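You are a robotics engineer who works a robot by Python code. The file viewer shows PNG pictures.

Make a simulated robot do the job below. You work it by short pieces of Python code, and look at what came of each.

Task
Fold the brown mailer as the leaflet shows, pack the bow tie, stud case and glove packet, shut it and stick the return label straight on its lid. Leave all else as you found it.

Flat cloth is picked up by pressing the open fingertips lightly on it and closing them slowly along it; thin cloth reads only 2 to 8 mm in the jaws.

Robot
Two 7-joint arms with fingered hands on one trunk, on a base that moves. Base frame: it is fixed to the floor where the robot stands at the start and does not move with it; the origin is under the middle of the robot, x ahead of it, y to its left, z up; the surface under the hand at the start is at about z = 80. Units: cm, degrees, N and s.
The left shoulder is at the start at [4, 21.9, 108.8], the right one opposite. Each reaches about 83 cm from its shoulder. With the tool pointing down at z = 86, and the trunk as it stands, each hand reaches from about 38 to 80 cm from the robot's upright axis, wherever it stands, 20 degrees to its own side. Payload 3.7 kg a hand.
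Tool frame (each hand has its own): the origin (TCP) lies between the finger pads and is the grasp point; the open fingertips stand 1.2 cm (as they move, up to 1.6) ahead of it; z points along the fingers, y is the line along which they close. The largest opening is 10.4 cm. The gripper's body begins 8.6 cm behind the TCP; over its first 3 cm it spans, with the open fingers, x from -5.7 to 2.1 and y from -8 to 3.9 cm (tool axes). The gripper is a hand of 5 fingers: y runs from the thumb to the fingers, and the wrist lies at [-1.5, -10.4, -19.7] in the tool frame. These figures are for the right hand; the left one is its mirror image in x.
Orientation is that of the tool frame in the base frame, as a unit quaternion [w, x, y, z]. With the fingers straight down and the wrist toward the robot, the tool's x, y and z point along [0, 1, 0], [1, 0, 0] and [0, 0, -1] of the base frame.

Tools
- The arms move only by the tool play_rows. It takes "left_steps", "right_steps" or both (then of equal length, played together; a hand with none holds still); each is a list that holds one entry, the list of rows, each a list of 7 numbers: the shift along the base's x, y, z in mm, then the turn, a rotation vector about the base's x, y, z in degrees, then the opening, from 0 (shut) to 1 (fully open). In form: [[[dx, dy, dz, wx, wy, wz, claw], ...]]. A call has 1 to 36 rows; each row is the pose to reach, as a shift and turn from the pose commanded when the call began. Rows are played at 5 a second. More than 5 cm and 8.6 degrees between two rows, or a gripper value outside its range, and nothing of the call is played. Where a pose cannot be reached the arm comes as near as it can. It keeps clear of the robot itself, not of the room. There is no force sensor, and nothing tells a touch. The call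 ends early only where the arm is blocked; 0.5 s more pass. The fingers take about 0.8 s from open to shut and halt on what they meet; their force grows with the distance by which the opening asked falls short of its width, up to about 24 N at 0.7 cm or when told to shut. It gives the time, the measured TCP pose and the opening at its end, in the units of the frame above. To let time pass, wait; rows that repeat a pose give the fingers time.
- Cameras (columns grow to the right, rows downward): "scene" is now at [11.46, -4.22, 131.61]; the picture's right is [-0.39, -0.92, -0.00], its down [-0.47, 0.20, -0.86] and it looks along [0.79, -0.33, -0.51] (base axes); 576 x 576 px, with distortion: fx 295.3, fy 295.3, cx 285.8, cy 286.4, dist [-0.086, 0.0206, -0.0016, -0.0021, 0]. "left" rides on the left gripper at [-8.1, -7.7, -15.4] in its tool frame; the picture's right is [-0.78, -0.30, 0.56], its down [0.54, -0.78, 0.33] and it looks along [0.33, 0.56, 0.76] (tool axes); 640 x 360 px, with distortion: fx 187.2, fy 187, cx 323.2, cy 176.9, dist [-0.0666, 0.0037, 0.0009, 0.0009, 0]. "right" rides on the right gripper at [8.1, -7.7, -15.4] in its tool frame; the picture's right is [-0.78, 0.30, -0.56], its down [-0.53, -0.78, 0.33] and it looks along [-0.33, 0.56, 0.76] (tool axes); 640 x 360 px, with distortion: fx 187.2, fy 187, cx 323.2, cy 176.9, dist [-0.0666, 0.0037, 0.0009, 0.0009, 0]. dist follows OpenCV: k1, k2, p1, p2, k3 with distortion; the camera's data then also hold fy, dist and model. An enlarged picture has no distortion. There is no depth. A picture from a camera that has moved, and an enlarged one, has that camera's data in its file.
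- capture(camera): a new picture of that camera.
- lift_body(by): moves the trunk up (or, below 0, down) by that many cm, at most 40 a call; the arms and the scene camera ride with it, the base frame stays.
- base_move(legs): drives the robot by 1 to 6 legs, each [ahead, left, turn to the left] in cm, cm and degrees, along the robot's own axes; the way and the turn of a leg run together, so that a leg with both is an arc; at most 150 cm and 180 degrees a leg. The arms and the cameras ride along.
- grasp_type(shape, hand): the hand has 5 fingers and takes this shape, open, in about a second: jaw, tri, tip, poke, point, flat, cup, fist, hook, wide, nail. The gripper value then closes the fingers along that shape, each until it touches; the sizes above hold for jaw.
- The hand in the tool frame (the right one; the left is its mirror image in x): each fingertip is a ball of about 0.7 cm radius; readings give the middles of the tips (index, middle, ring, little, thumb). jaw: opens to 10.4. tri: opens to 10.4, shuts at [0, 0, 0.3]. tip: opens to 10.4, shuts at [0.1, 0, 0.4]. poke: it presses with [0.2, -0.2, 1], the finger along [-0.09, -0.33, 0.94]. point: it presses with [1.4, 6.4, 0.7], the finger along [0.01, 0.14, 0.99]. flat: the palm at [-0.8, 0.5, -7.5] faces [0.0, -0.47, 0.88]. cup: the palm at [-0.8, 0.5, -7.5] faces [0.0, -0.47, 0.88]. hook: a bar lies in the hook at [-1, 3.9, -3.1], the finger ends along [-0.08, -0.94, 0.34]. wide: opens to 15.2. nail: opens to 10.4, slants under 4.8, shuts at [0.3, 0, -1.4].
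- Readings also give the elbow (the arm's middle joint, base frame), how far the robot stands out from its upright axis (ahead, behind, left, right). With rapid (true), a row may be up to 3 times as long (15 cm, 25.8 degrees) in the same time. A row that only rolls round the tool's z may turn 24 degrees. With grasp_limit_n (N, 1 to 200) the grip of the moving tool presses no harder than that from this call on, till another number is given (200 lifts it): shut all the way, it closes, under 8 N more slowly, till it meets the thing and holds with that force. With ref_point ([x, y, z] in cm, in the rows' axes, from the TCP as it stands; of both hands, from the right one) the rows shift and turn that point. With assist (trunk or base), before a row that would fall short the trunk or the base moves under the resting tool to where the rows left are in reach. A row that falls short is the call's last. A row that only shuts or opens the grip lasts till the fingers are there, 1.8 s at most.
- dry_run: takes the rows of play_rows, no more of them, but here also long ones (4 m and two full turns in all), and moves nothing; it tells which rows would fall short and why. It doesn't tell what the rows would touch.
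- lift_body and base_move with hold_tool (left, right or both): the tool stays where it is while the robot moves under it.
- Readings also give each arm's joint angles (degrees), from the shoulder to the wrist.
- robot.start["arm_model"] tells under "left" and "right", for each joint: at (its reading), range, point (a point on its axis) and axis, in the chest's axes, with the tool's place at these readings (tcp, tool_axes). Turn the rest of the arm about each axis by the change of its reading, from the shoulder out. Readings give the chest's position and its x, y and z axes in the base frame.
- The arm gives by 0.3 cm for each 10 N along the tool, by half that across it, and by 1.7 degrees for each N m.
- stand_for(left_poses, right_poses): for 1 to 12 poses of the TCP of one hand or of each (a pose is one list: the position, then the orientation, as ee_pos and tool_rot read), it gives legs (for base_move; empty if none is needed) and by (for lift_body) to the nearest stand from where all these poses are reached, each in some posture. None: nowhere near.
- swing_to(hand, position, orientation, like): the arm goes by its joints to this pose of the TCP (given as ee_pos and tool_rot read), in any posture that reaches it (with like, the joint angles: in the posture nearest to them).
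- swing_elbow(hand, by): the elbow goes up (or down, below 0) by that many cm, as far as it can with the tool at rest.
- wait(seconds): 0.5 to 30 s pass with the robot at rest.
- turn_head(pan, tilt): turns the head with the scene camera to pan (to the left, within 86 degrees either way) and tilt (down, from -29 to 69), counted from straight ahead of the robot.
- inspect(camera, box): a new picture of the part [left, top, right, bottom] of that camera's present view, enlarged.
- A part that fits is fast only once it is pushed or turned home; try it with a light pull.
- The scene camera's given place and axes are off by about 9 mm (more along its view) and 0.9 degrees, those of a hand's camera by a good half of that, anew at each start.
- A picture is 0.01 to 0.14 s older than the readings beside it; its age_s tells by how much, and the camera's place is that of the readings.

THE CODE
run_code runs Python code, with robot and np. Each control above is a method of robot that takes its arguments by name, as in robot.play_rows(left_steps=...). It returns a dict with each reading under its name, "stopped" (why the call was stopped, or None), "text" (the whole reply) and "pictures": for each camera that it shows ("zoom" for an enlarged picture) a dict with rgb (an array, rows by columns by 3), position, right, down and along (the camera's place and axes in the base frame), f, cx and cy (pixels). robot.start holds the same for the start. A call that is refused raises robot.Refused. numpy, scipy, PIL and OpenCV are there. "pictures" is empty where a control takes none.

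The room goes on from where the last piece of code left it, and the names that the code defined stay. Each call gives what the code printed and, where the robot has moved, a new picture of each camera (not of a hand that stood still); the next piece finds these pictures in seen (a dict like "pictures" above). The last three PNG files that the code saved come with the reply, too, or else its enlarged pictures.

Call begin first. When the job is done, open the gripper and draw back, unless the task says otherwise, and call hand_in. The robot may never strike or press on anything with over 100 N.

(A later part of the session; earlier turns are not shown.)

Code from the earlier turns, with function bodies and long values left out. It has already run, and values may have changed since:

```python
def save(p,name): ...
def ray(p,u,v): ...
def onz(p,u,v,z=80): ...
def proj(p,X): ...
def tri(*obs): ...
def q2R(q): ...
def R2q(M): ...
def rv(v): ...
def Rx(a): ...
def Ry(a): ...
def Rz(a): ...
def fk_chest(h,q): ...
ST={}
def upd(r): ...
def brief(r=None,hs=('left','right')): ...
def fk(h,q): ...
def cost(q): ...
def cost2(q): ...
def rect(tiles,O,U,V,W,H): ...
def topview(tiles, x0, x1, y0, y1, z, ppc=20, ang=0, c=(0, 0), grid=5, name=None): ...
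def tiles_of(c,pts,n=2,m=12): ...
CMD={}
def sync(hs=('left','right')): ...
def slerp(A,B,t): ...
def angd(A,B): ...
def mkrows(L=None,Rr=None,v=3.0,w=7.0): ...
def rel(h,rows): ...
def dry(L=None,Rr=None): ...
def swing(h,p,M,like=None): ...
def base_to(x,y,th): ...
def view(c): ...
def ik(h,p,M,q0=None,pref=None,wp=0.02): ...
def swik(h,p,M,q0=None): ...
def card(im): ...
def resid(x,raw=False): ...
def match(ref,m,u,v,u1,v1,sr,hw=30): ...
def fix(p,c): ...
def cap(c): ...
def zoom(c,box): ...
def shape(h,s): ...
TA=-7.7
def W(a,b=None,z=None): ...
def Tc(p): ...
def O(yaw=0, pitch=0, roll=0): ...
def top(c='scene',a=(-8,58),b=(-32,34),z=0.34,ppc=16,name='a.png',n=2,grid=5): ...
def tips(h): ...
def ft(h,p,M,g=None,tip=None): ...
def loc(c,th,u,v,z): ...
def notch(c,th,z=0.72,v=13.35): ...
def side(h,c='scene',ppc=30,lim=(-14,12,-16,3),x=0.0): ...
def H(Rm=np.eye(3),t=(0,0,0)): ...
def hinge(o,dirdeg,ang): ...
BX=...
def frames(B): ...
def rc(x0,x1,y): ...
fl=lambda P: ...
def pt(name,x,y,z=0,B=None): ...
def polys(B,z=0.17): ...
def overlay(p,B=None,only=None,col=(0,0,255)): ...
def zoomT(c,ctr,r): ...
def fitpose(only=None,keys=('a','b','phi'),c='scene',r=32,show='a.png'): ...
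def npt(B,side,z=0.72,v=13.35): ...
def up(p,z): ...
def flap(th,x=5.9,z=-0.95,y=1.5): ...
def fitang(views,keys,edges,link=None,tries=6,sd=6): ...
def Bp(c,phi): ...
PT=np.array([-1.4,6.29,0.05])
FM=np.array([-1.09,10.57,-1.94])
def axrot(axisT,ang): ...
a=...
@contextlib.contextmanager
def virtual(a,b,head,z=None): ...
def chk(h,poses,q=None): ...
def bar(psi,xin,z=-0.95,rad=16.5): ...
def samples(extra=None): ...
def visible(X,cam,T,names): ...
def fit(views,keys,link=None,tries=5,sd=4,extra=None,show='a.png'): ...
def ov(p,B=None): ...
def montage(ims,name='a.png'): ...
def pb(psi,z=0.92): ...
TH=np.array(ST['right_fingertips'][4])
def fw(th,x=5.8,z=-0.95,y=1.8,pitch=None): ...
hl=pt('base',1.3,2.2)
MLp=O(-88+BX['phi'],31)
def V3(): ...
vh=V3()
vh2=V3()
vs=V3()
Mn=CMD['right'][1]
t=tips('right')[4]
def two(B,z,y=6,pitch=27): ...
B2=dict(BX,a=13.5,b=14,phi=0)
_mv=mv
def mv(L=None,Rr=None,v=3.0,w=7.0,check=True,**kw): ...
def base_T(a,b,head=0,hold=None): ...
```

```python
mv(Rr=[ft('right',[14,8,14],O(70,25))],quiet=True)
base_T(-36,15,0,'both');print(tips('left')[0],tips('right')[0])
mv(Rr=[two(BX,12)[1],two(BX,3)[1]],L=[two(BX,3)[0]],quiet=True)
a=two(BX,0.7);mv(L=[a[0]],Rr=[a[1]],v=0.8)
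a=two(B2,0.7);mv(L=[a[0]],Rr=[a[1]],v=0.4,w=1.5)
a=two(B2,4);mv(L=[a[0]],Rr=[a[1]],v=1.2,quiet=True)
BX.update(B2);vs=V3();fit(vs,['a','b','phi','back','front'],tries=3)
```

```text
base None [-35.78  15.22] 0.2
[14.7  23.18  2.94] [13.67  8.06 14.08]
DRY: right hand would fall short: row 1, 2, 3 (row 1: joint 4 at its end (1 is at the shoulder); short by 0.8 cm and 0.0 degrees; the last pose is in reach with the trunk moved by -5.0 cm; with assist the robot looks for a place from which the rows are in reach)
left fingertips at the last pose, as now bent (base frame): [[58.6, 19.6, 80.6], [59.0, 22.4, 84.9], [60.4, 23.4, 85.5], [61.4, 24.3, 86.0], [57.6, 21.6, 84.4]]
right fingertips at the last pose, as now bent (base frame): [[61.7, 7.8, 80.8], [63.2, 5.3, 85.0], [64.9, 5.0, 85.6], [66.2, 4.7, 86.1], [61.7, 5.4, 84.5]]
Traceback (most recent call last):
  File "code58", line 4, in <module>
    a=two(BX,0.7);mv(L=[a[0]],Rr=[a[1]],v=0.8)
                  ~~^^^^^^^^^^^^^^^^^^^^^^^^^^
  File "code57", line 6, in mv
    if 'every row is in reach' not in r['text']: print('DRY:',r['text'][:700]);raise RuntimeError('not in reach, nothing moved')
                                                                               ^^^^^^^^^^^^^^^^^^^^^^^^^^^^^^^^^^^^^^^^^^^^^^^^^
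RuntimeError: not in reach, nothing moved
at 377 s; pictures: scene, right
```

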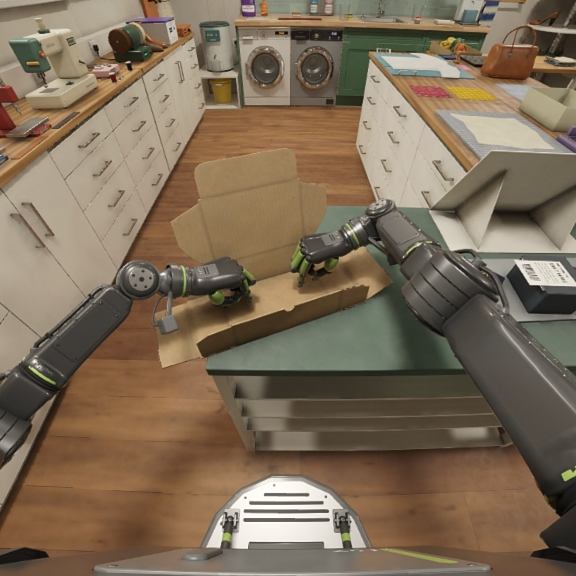

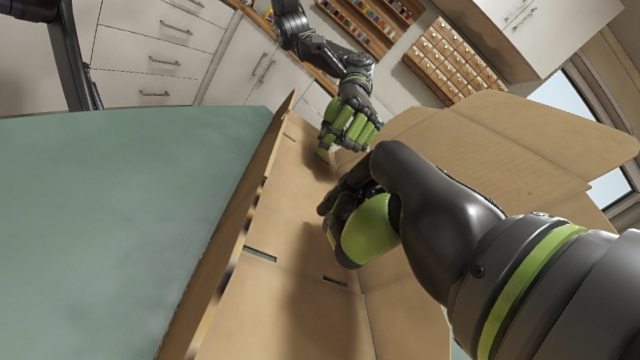

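```python
def two(B,z,y=6,pitch=27): return ft('left',up(pt('base',0.5,y,0,B),z),O(-88+B['phi'],pitch)),ft('right',up(pt('base',0.5,-y,0,B),z),O(72+0.8*B['phi'],pitch))
mv(Rr=[two(BX,3)[1]],quiet=True)
a=two(BX,0.7);mv(L=[a[0]],Rr=[a[1]],v=0.8)
a=two(B2,0.7);mv(L=[a[0]],Rr=[a[1]],v=0.4,w=1.5)
a=two(B2,4);mv(L=[a[0]],Rr=[a[1]],v=1.2,quiet=True)
BX.update(B2);vs=V3();fit(vs,['a','b','phi','back','front'],tries=3)
```

```text
l at [58.68 19.84 81.1 ] err [-0.11  0.24  0.18] rot 0.4 gap 0.01 q [ 31  37 -39  92  92 -45 -51]
r at [61.97  7.58 81.14] err [0.16 0.06 0.22] rot 0.2 gap 0.0 q [ 57  21 -58  51 119 -66 -85]
l at [57.5  16.6  81.21] err [0.03 0.18 0.29] rot 0.4 gap 0.01 q [ 41  27 -41  74 104 -67 -73]
r at [55.67  4.16 81.02] err [0.02 0.05 0.1 ] rot 0.3 gap 0.0 q [ 45  42 -60  89 111 -38 -62]
{'a': 14.4, 'b': 14.7, 'phi': 0.6, 'back': 75.1, 'front': 80.4} med px 3.73
at 385 s; pictures: scene, right, left, a.png
```

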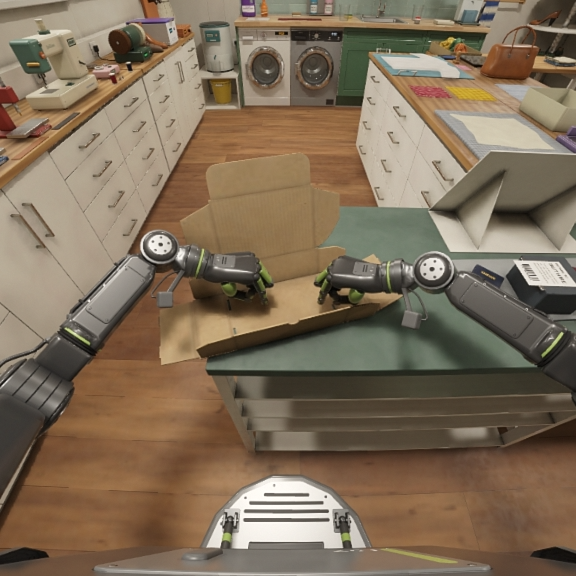

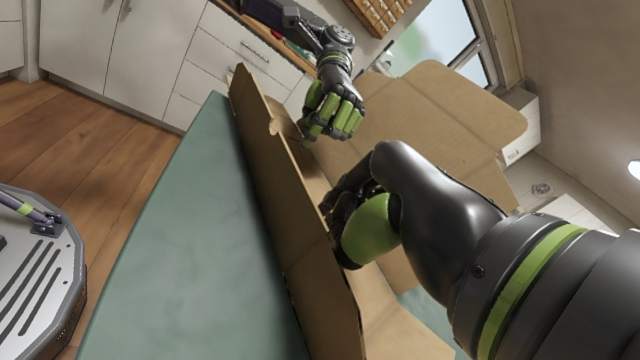

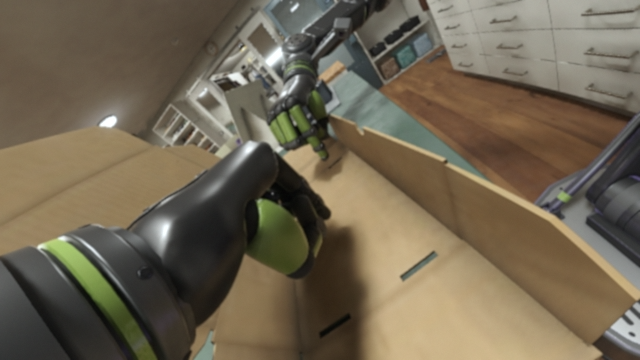

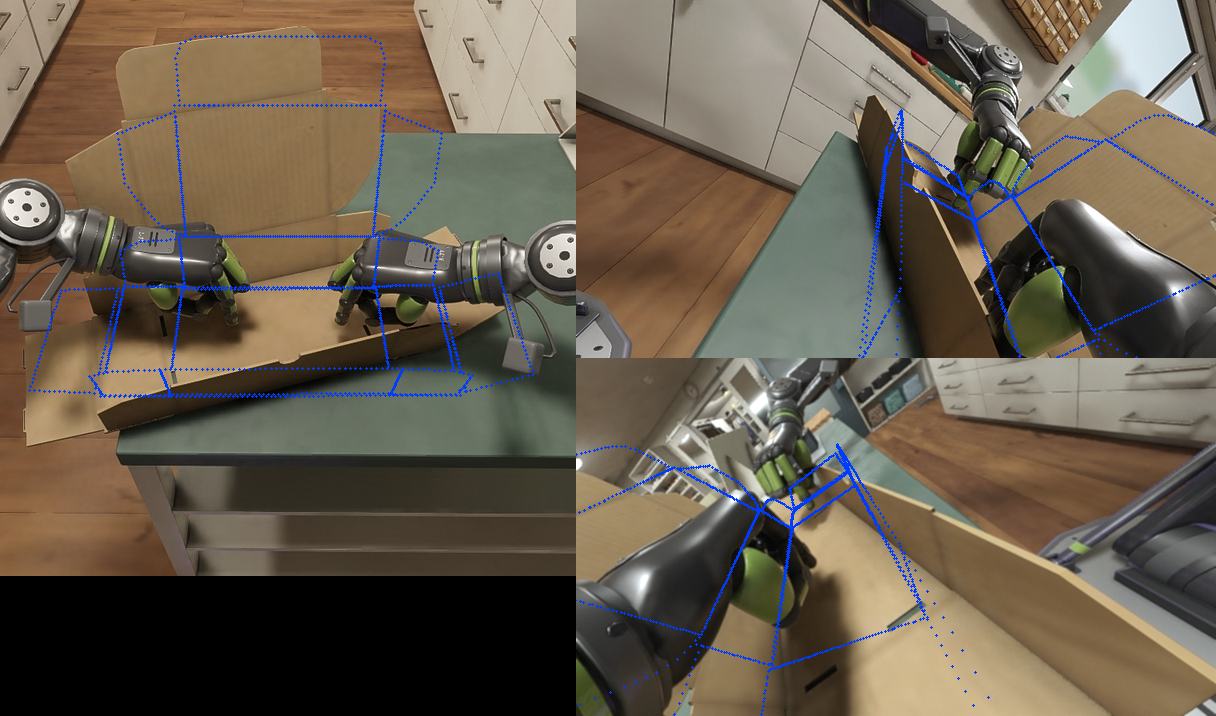

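```python
mv(L=[ft('left',[13,21,14],O(-85,27)),ft('left',[2,34,16],O(-50,25))],Rr=[ft('right',[13,7,14],O(72,27)),ft('right',[8,-8,16],O(50,25))],quiet=True)
BX.update(a=16.2,b=17,phi=19,front=86)
def V3(): return [zoomT('scene',pt('base',3,0,6),30),zoomT('right',pt('base',0,0,4),18),zoomT('left',pt('base',0,0,4),18)]
fit(V3(),['a','b','phi','back','front','lid'],tries=4)
```

```text
{'a': 15.1, 'b': 16.2, 'phi': 16.9, 'back': 72.1, 'front': 57.0, 'lid': 1.8} med px 0.73
at 388 s; pictures: scene, right, left, a.png
```

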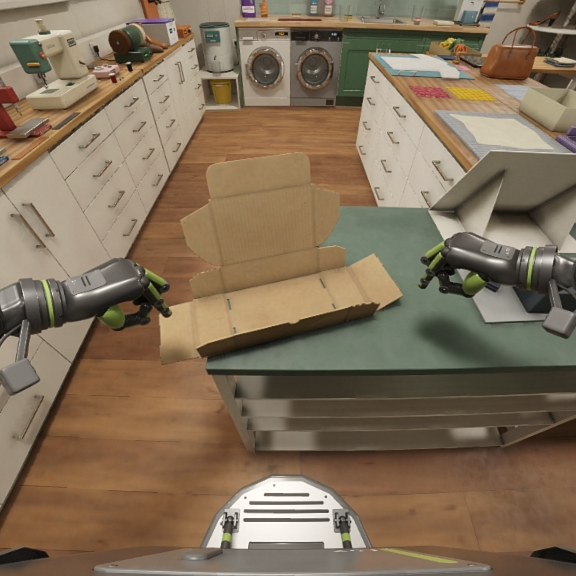

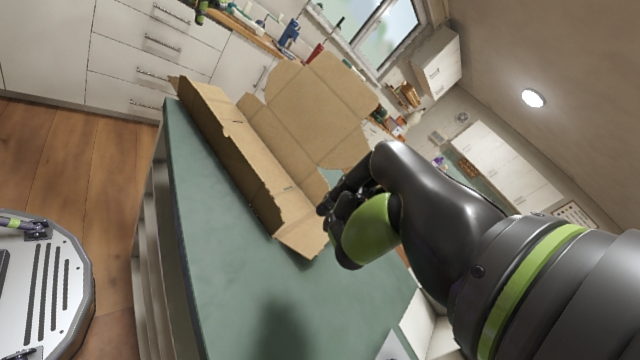

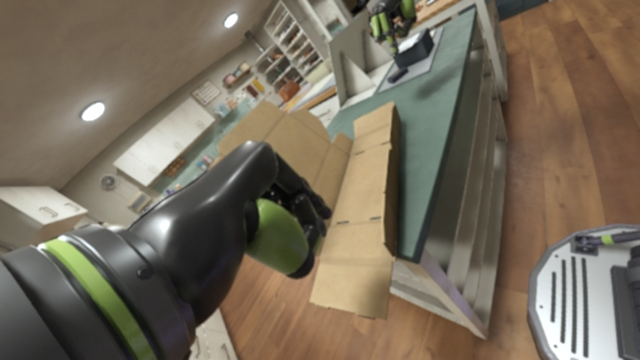

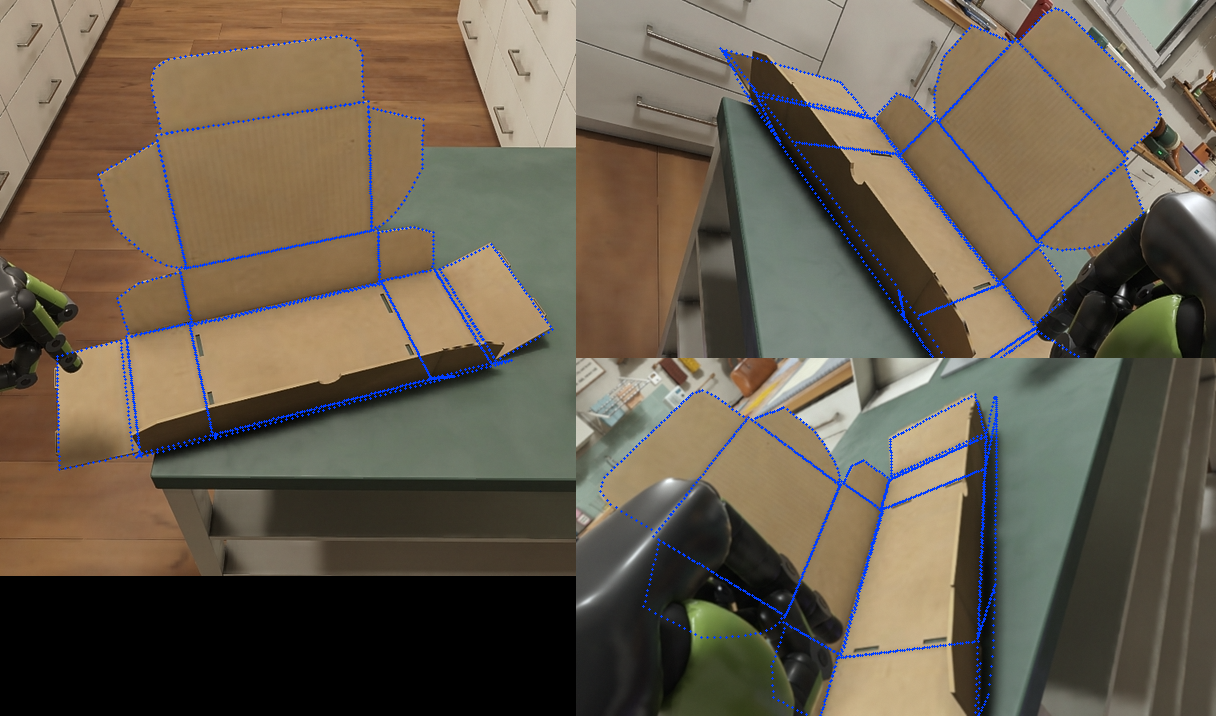

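```python
BX.update(front=82);vs=V3();fit(vs,['front'],tries=4,sd=3)
shape('right','flat');shape('left','point')
def bar(psi,xin,z=-0.95,rad=14.5):
    p=pt('back',rad,10.8+xin,z,dict(BX,back=psi));ax=Rz(BX['phi'])@np.array([0,-1,0])
    return ft('left',p,axrot(ax,max(0,psi-45)*0.7)@O(-80+BX['phi'],56),tip=PT)
hf=pt('base',-0.3,4);MF=O(86+BX['phi'],21)
for hd,pos in [(0,(-36,15)),(8,(-33,10))]:
  with virtual(*pos,hd):
    chk('left',[bar(65,9),bar(70,1),bar(120,1)]);chk('right',[ft('right',up(hf,1),MF,tip=FM)])
```

```text
{'front': 80.9} med px 0.53
right flat 9.59 [[0.95, 9.29, -2.13], [-1.15, 9.95, -1.33], [-3.2, 9.54, -2.03], [-5.3, 6.66, -2.83], [4.28, 5.48, -4.68]]
left point 0.01 [[-1.38, 6.32, 0.02], [1.01, -0.8, -5.2], [2.54, -1.14, -5.82], [3.7, -0.92, -6.31], [-1.96, 3.34, -2.79]]
l [  44   23   17   37   99  -93 -109] 0.0 0.0 elbow [-11.  50.  14.] wrist [15. 64. 10.]
l [  42    9   27   50   84  -91 -106] 0.0 0.0 elbow [-10.  43.  12.] wrist [16. 56. 10.]
l [  20    5   25   85   96  -93 -127] 0.0 0.0 elbow [-20.  40.   5.] wrist [ 6. 53. 10.]
r [ 45  10 -28  48  85 -88 -92] 0.0 0.0 elbow [ -9. -11.  13.] wrist [20. -5. 10.]
l [  60   25  -15    8  119  -97 -123] 0.15 0.5 elbow [-8. 49. 21.] wrist [15. 64. 10.]
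l [  47    9   24   39   84  -95 -110] 0.0 0.0 elbow [-9. 42. 14.] wrist [16. 56. 10.]
l [  23    8   19   79  101  -95 -129] 0.0 0.0 elbow [-19.  39.   6.] wrist [ 6. 53. 10.]
r [ 39  26 -44  70 100 -71 -80] 0.0 0.0 elbow [ -5. -21.  12.] wrist [20. -5. 10.]
at 390 s; pictures: scene, right, a.png
```

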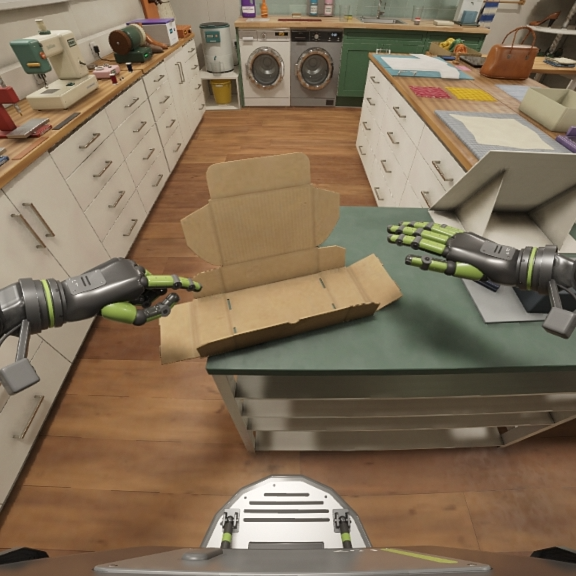

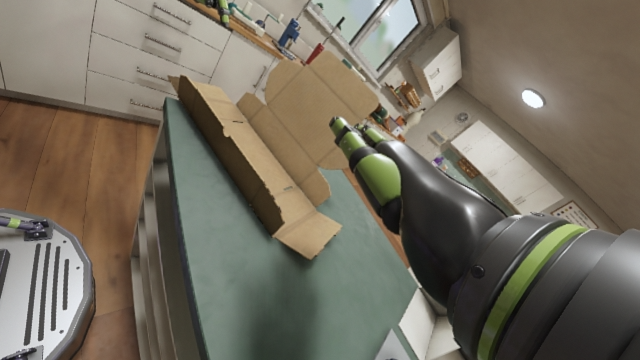

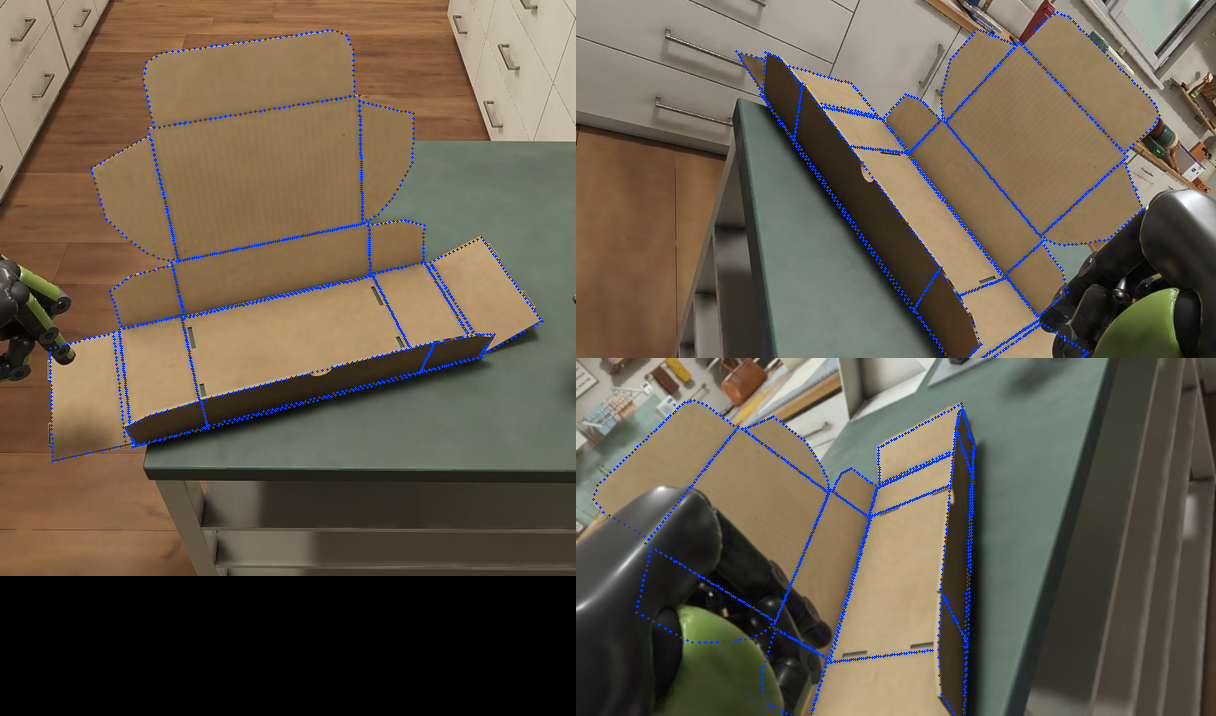

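```python
hf=pt('base',-0.2,0);MF=O(86+BX['phi'],15)
mv(Rr=[ft('right',up(hf,14),MF,tip=FM),ft('right',up(hf,2.5),MF,tip=FM)],L=[ft('left',[10,44,16],O(-60,50),tip=PT),bar(62,10)],v=2.5)
mv(Rr=[ft('right',up(hf,0.35),MF,tip=FM)],L=[bar(62,1.5)],v=1)
mv(L=[bar(p,1.5) for p in range(66,119,4)],v=1.2)
upd(robot.wait(seconds=3))
def V4(): return [zoomT('scene',pt('base',3,0,6),30),zoomT('left',pt('base',4,12,8),15),zoomT('right',pt('back',6,0),26)]
vh=V4()
mv(L=[bar(p,1.5) for p in range(114,65,-6)],v=1.2)
upd(robot.wait(seconds=3));vs=V4()
BX.update(back=111,lid=10,wL=15);fit(vh,['a','b','phi','back','lid','wL'],tries=2,show='b.png')
BX.update(back=84,lid=1,wL=2);fit(vs,['a','b','phi','back','lid','wL','front'],tries=3,sd=3)
```

```text
l at [70.56 39.54 87.64] err [0.01 0.25 0.03] rot 0.4 gap 0.01 q [  46   31   -6   31  122  -88 -112]
r at [57.44  2.59 77.89] err [ 0.06  0.04 -0.  ] rot 0.4 gap 9.59 q [ 58  25 -64  55 113 -76 -89]
l at [72.09 30.96 87.69] err [0.18 0.06 0.08] rot 0.4 gap 0.01 q [  43   24  -10   40  121  -77 -109]
r at [57.53  2.7  75.84] err [0.15 0.15 0.1 ] rot 0.6 gap 0.01 q [ 57  23 -63  50 113 -76 -93]
l at [61.16 29.33 90.72] err [ 0.03  0.18 -0.03] rot 0.3 gap 0.01 q [  15   25    2   84  121  -72 -133]
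l at [71.45 30.75 88.28] err [ 0.18 -0.04  0.07] rot 0.4 gap 0.01 q [  40   25   -9   46  121  -76 -109]
{'a': 15.1, 'b': 16.3, 'phi': 16.9, 'back': 114.2, 'lid': 6.6, 'wL': 13.2} med px 0.74
{'a': 15.2, 'b': 16.3, 'phi': 16.9, 'back': 88.2, 'lid': -0.3, 'wL': 5.3, 'front': 80.4} med px 0.59
at 410 s; pictures: scene, right, left, b.png, a.png
```

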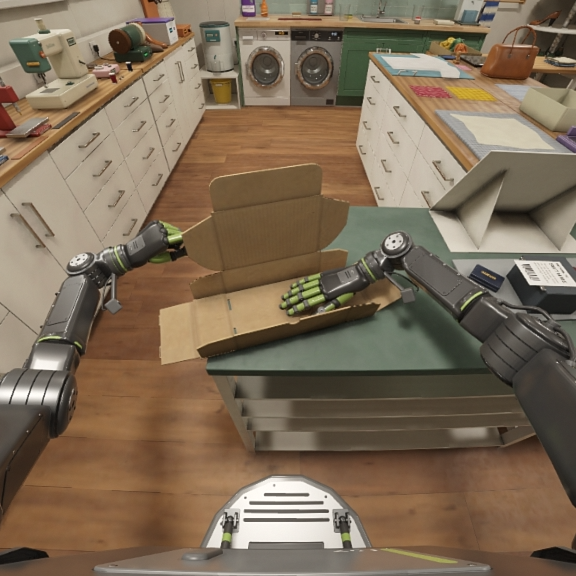

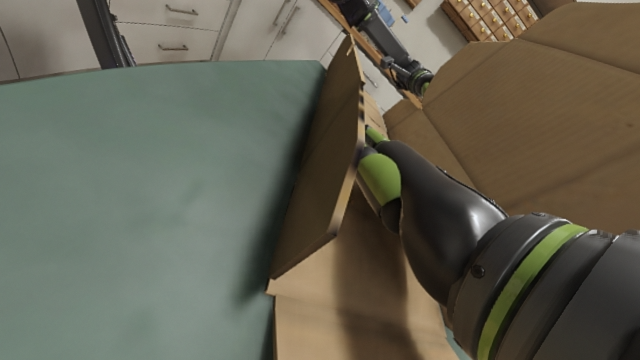

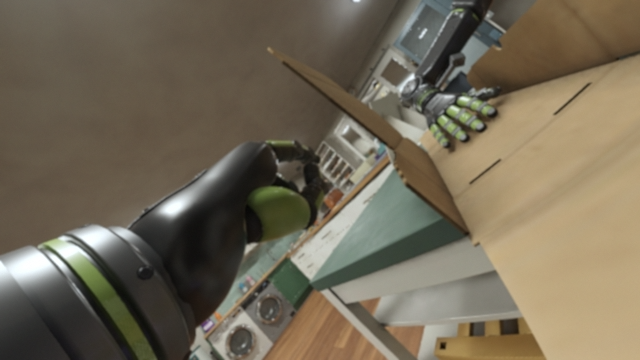

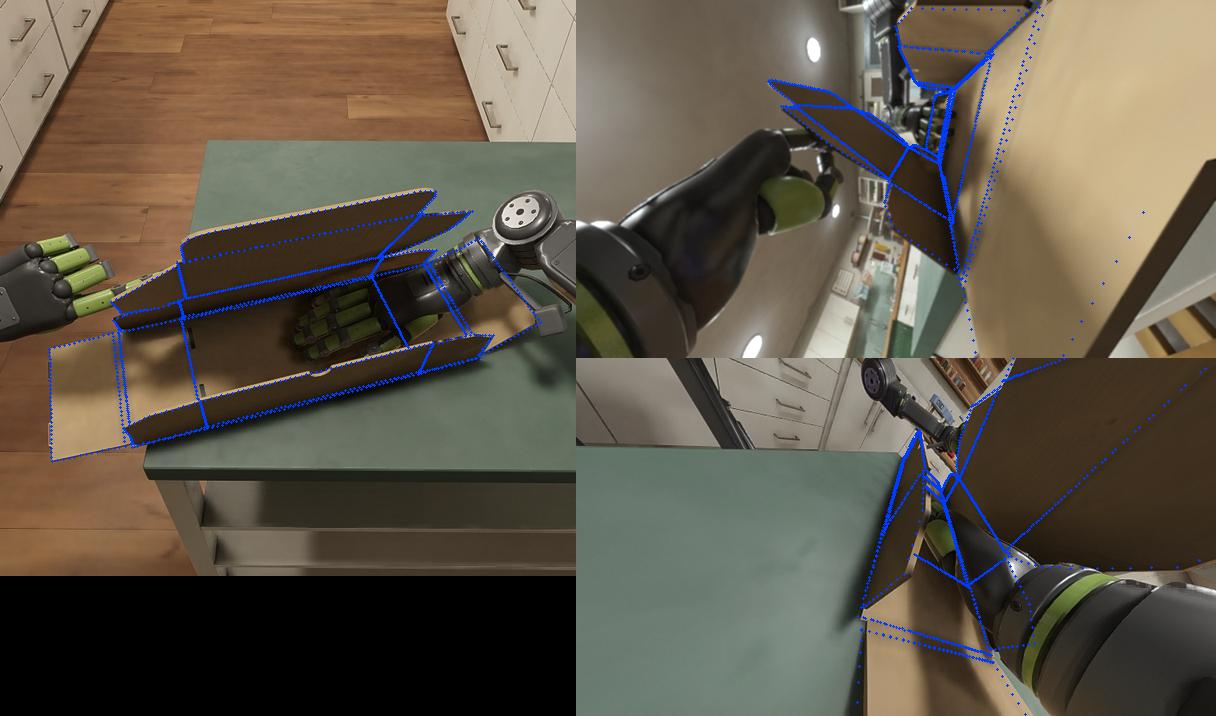

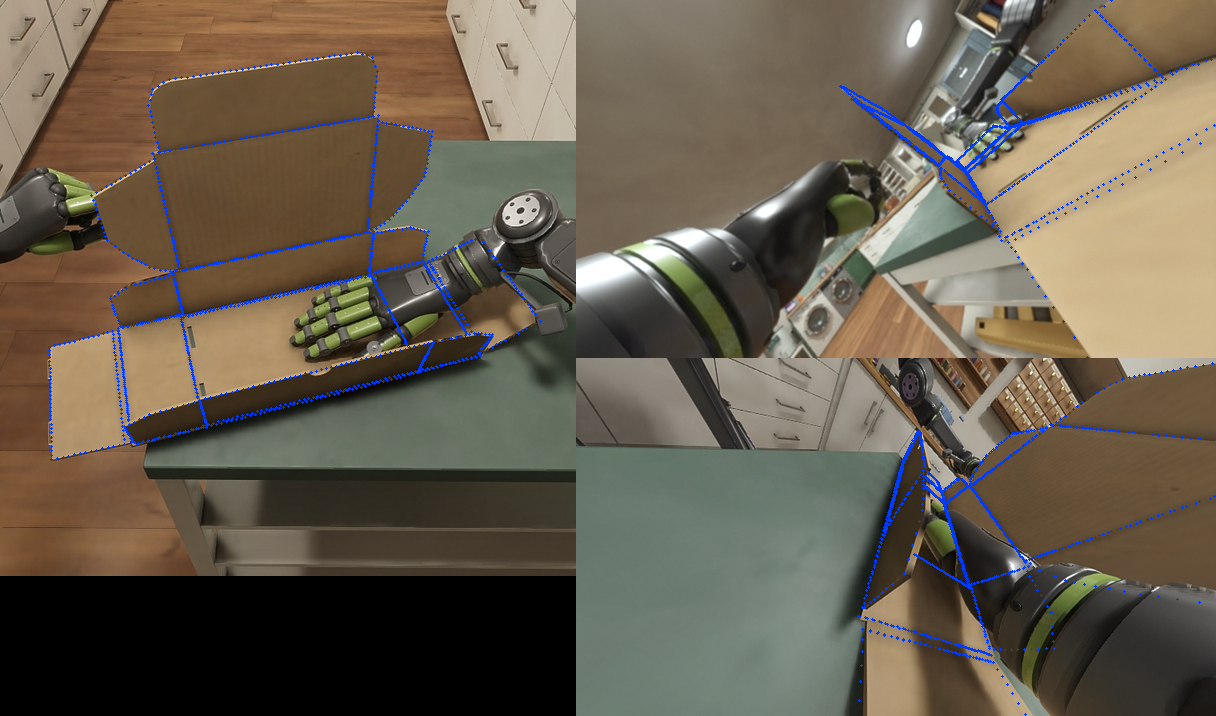

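```python
mv(L=[bar(68,10),ft('left',[4,42,15],O(-50,45),tip=PT)],Rr=[ft('right',up(hf,13),MF,tip=FM)],v=2.5,quiet=True)
mv(Rr=[ft('right',up(pt('base',0.5,-8),14),O(86+BX['phi'],31))],quiet=True)
shape('right','poke')
base_T(-38,3,13);upd(robot.turn_head(pan=2,tilt=48))
hr=pt('base',1.2,-2);MRp=O(88+BX['phi'],31)
def fwl(th,x=5.8,z=-0.92,y=-2.2): return ft('left',pt('front',x,y,z,dict(BX,front=th)),O(BX['phi']-25,42),tip=PT)
mv(Rr=[ft('right',up(hr,13),MRp),ft('right',up(hr,2.5),MRp)],L=[ft('left',pt('base',-15,8,13),O(BX['phi']-25,42),tip=PT),fwl(78,5.8,-3)],v=2.5)
mv(Rr=[ft('right',up(hr,0.5),MRp)],v=0.9)
mv(L=[fwl(t) for t in range(78,131,4)],v=0.9)
upd(robot.wait(seconds=4))
vh=[zoomT('scene',pt('base',3,0,6),30),zoomT('right',pt('base',-5,-4,2),14)]
mv(L=[fwl(t) for t in range(124,70,-7)]+[fwl(75,5.8,-3)],v=1.2)
vs=[zoomT('scene',pt('base',3,0,6),30),zoomT('right',pt('base',-5,-4,2),14)]
BX.update(front=124);fit(vh,['a','b','phi','front'],tries=3,sd=3,show='b.png')
BX.update(front=95);fit(vs,['a','b','phi','front','back'],tries=3,sd=3)
```

```text
right poke 0.0 [[0.11, 0.46, 0.42], [-0.84, -0.33, -4.68], [-2.43, -0.7, -5.02], [-3.85, -0.93, -5.61], [0.97, 0.0, -4.0]]
base None [-38.09   2.59] 12.9
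DRY: left hand would fall short: row 8, 9 (row 8: joint 4 at its end (1 is at the shoulder); short by 2.3 cm and 3.0 degrees; another posture of the arm reaches the last pose; with assist the robot looks for a place from which the rows are in reach)
left fingertips at the last pose, as now bent (base frame): [[45.9, 12.8, 85.3], [37.9, 17.6, 84.9], [37.7, 19.1, 85.1], [37.8, 20.4, 85.4], [41.8, 13.6, 85.2]]
right fingertips at the last pose, as now bent (base frame): [[59.2, 10.6, 82.5], [60.8, 7.8, 86.5], [62.4, 7.3, 87.1], [63.7, 7.1, 87.6], [59.2, 8.0, 86.1]]
Traceback (most recent call last):
  File "code63", line 7, in <module>
    mv(Rr=[ft('right',up(hr,13),MRp),ft('right',up(hr,2.5),MRp)],L=[ft('left',pt('base',-15,8,13),O(BX['phi']-25,42),tip=PT),fwl(78,5.8,-3)],v=2.5)
    ~~^^^^^^^^^^^^^^^^^^^^^^^^^^^^^^^^^^^^^^^^^^^^^^^^^^^^^^^^^^^^^^^^^^^^^^^^^^^^^^^^^^^^^^^^^^^^^^^^^^^^^^^^^^^^^^^^^^^^^^^^^^^^^^^^^^^^^^^^^^^^^
  File "code57", line 6, in mv
    if 'every row is in reach' not in r['text']: print('DRY:',r['text'][:700]);raise RuntimeError('not in reach, nothing moved')
                                                                               ^^^^^^^^^^^^^^^^^^^^^^^^^^^^^^^^^^^^^^^^^^^^^^^^^
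RuntimeError: not in reach, nothing moved
at 424 s; pictures: scene, right, left
```

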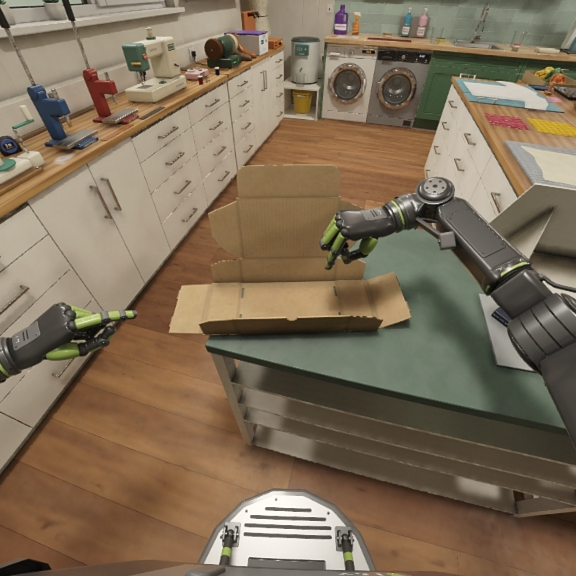

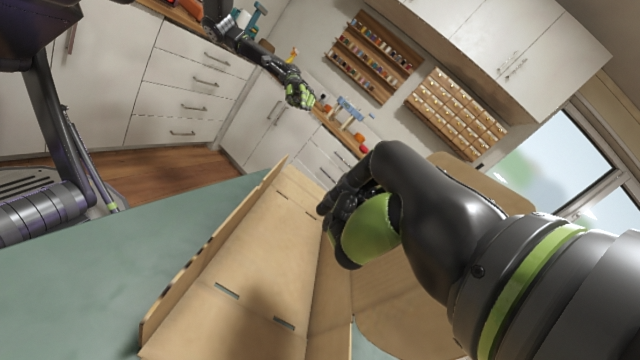

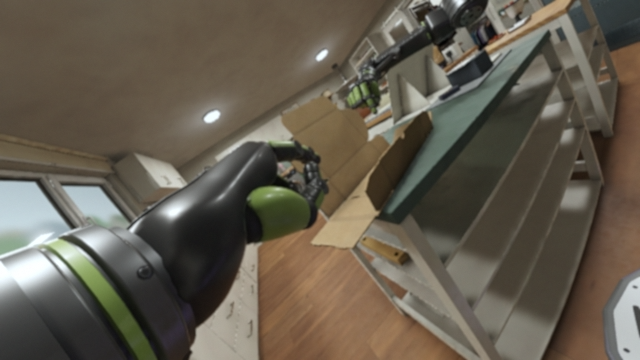

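```python
vs=[zoomT('scene',pt('base',3,0,6),30),zoomT('right',pt('base',-3,4,2),14),zoomT('left',pt('base',0,0,6),20)]
fit(vs,['a','b','phi','front','back','lid'],tries=2,sd=2);print(ST['left_joint angles'])
def fwl(th,x=5.8,z=-0.92,y=-2.2): return ft('left',pt('front',x,y,z,dict(BX,front=th)),O(BX['phi']-35,38),tip=PT)
s0=ft('left',pt('base',-14,10,14),O(BX['phi']-35,38),tip=PT)
chk('left',[s0,fwl(78,5.8,-3),fwl(130)])
```

```text
{'a': 15.2, 'b': 16.3, 'phi': 16.9, 'front': 79.7, 'back': 80.8, 'lid': -0.4} med px 0.54
[-26.8, 47.8, 27.7, 110.4, 128.3, -54.0, -75.5]
l [-20  40  -6 144  28 -35   9] 0.42 1.0 elbow [-50.  43.  10.] wrist [-24.  33.  19.]
l [-12  27 -27 128   4 -29  13] 0.0 0.0 elbow [-46.  37.   5.] wrist [-20.  26.  10.]
l [  2  27 -29 117  12 -29  13] 0.0 0.0 elbow [-39.  39.   5.] wrist [-13.  28.  10.]
at 424 s; pictures: a.png
```

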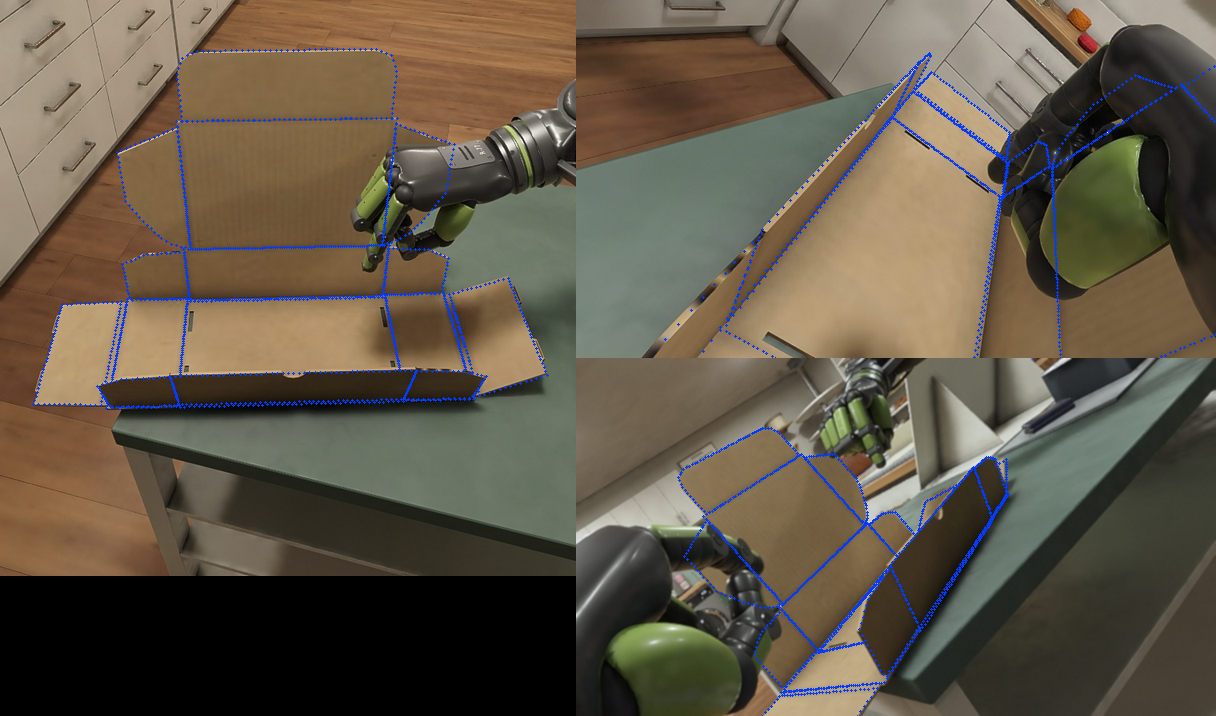

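```python
shape('left','poke')
mv(Rr=[ft('right',up(pt('base',-1,-12),15),O(86+BX['phi'],20))],quiet=True)
shape('right','flat')
hf=pt('base',-0.2,1);MF=O(86+BX['phi'],15)
SG={'eFL':1,'eFR':-1,'eBL':-1,'eBR':1}
def earp(e,th,r=5.3,hh=4.8,z=-0.92,pitch=45,yaw=None):
    wl='front' if e[1]=='F' else 'back';B=dict(BX);B[e]=th;B[wl]=BX[wl]+8*np.cos(np.radians(th))*np.clip(th/30,0,1)
    h='left' if e[2]=='L' else 'right';s=-1 if h=='left' else 1
    if yaw is None: yaw=90-(14*np.clip(th/120,0,1) if e[1]=='B' else 6)
    return ft(h,pt(e,r,SG[e]*hh,z,B),O(BX['phi']+s*yaw,pitch))
chk('left',[earp('eFL',0,z=-2.5),earp('eFL',120),earp('eBL',0,z=-2.5),earp('eBL',120)],ST['left_joint angles'])
chk('right',[ft('right',up(hf,1),MF,tip=FM),earp('eFR',0,z=-2.5),earp('eFR',120),earp('eBR',0,z=-2.5),earp('eBR',120)],ST['right_joint angles'])
```

```text
left poke 0.01 [[-0.12, 0.39, 0.39], [0.91, -0.35, -4.4], [2.51, -0.72, -5.22], [3.75, -0.86, -5.83], [-1.18, -0.01, -3.83]]
right flat 0.0 [[0.93, 9.16, -1.78], [-1.15, 9.89, -1.25], [-3.26, 9.52, -2.16], [-5.59, 6.72, -2.95], [4.52, 5.38, -4.52]]
l [ 13  30  -1  88 110 -82 -78] 0.0 0.0 elbow [-35.  42.   8.] wrist [-7. 50. 11.]
l [ 27  13   2  76  92 -87 -75] 0.0 0.0 elbow [-25.  36.   8.] wrist [ 2. 45. 13.]
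l [  66   16    1    8   83  -91 -109] 2.71 9.5 elbow [-13.  40.  23.] wrist [11. 54. 13.]
l [  66   11   32    2   57  -92 -110] 2.79 9.8 elbow [-13.  38.  23.] wrist [12. 49. 10.]
r [ 44  17 -32  57  84 -79 -78] 0.0 0.0 elbow [ -5. -20.  13.] wrist [21. -7. 13.]
r [ 23  23   1  75 104 -96 -81] 0.0 0.0 elbow [-13. -26.   8.] wrist [ 16. -24.  11.]
r [ 36   9   2  63  89 -95 -81] 0.0 0.0 elbow [ -9. -18.  10.] wrist [ 20. -15.  13.]
r [  67   12   -1    8   83  -89 -110] 4.36 15.3 elbow [  1. -17.  24.] wrist [ 29. -17.  15.]
r [ 47   2  17  45  71 -93 -89] 0.0 0.0 elbow [ -5. -14.  14.] wrist [ 24. -13.  13.]
at 427 s; pictures: scene, right
```

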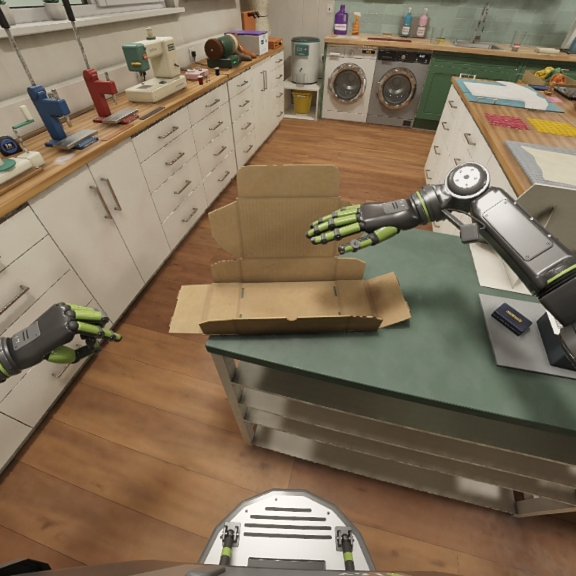

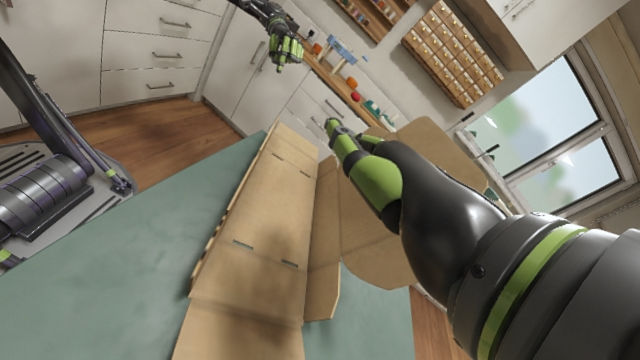

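```python
mv(Rr=[ft('right',up(pt('base',-1,-6),13),O(80+BX['phi'],15),tip=FM)],L=[ft('left',pt('base',-13,26,12),O(BX['phi']-70,40))],quiet=True)
base_T(-32,3,13,'both')
r=upd(robot.lift_body(by=-4,hold_tool='both'));sync();print(r.get('stopped'),Tc(ST['chest position']));upd(robot.turn_head(pan=2,tilt=48))
mv(Rr=[ft('right',up(hf,11),MF,tip=FM),ft('right',up(hf,2.5),MF,tip=FM)],L=[earp('eFL',0,9,9,-3),earp('eFL',0,z=-2.2)],v=2.5)
mv(Rr=[ft('right',up(hf,0.3),MF,tip=FM)],v=1)
mv(L=[earp('eFL',t) for t in range(0,61,6)],v=1)
BX.update(eFL=58);vs=[zoomT('scene',pt('base',0,8,4),16),zoomT('left',pt('base',-4,12,4),12)];montage([ov(p,dict(BX,front=84)) for p in vs])
```

```text
base None [-32.     2.98] 13.1
None [-31.85   3.28  29.97]
l at [45.13 27.41 84.61] err [ 0.05 -0.3  -0.05] rot 0.1 gap 0.01 q [  2  50  -7 105 129 -66 -80]
r at [57.36  3.53 77.67] err [ 0.05 -0.09 -0.22] rot 0.4 gap 0.0 q [ 54  37 -63  85 106 -59 -61]
r at [57.23  3.56 75.84] err [-0.08 -0.06  0.15] rot 0.6 gap 0.0 q [ 51  36 -63  83 106 -58 -64]
l at [51.77 26.92 85.67] err [-0.12 -0.01  0.12] rot 0.1 gap 0.01 q [ 19  45 -16  93 125 -68 -76]
at 438 s; pictures: scene, right, left, a.png
```

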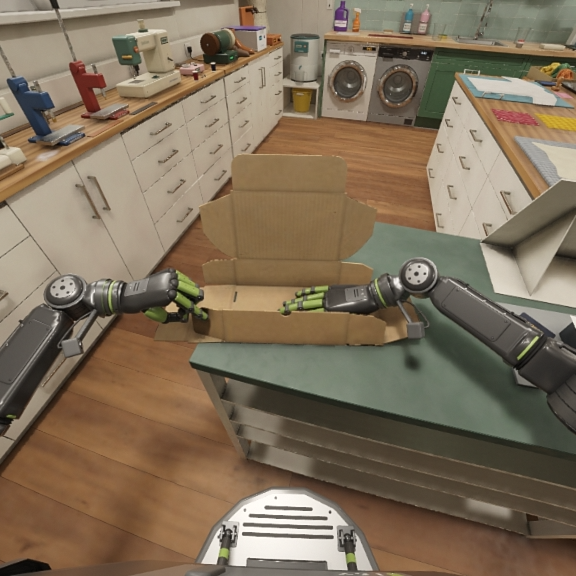

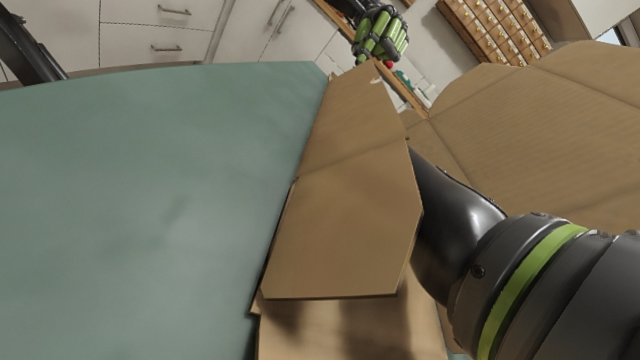

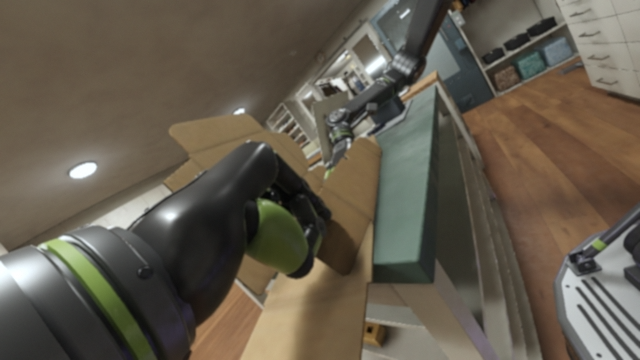

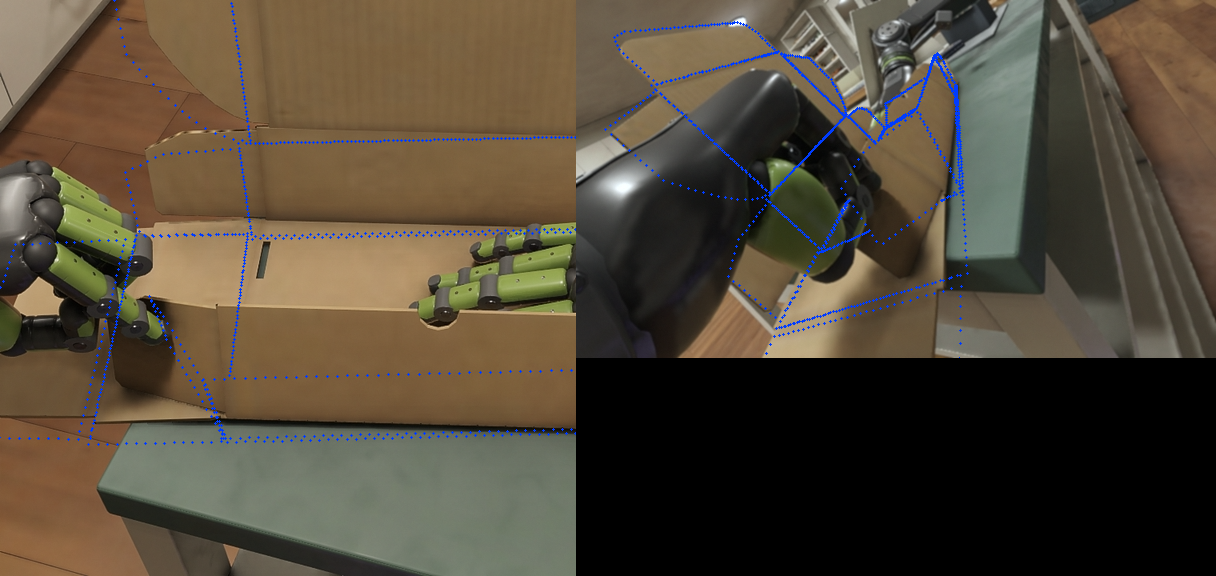

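```python
vs=[zoomT('scene',pt('base',3,0,6),30),zoomT('left',pt('base',-4,12,4),12),zoomT('right',pt('base',-5,-8,4),14)]
BX.update(front=106,eFL=25,phi=13.5,a=15.6,b=16,sL=-3)
fit(vs,['a','b','phi','front','back','eFL','sL'],tries=5,sd=4)
```

```text
{'a': 16.0, 'b': 16.2, 'phi': 13.4, 'front': 112.1, 'back': 80.4, 'eFL': 16.1, 'sL': -4.3} med px 0.92
at 438 s; pictures: a.png
```

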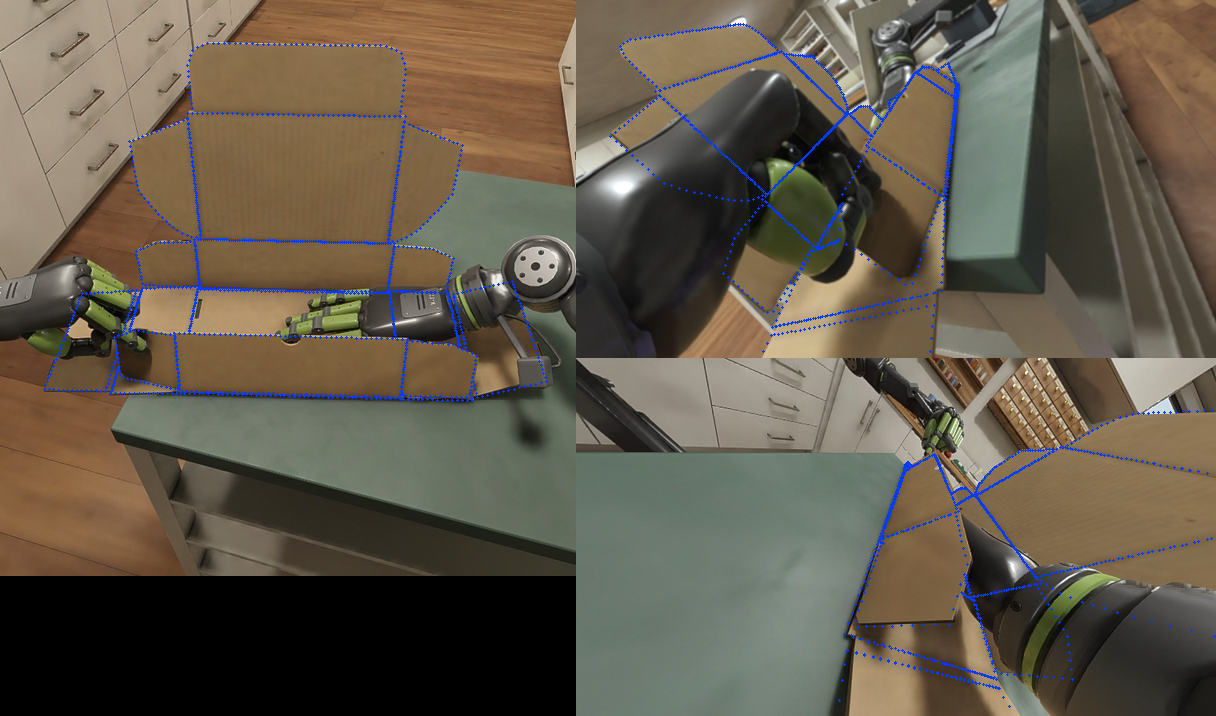

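```python
t=tips('left')[0];Mc=CMD['left'][1];dx=Rz(BX['phi'])@np.array([1.,0,0]);dy=Rz(BX['phi'])@np.array([0,1.,0])
mv(L=[ft('left',t-3*dx+1*dy,Mc),ft('left',t-7*dx+2*dy,Mc),ft('left',t-8*dx+7*dy+[0,0,3],O(BX['phi']-80,25))],v=1,quiet=True)
shape('left','point');upd(robot.wait(seconds=6));PT=np.array(ST['left_fingertips'][0]);print(ST['left_fingertips'])
def V3(): return [zoomT('scene',pt('base',3,0,6),30),zoomT('left',pt('base',-2,12,4),14),zoomT('right',pt('base',-3,-8,4),14)]
BX.update(front=85,eFL=4,sL=0);fit(V3(),['a','b','phi','front','back','eFL','sL'],tries=4,sd=3)
```

```text
left point 0.01 [[-1.45, 6.0, 0.25], [0.91, -0.75, -5.28], [2.53, -1.12, -5.67], [3.69, -1.15, -6.11], [-1.95, 3.3, -2.72]]
[[-1.32, 5.94, 0.21], [1.06, -0.69, -5.74], [2.51, -0.99, -6.25], [3.69, -0.9, -6.63], [-1.8, 3.07, -2.61]]
{'a': 15.7, 'b': 16.2, 'phi': 13.2, 'front': 90.7, 'back': 80.7, 'eFL': 4.6, 'sL': 0.9} med px 0.7
at 450 s; pictures: scene, left, a.png
```

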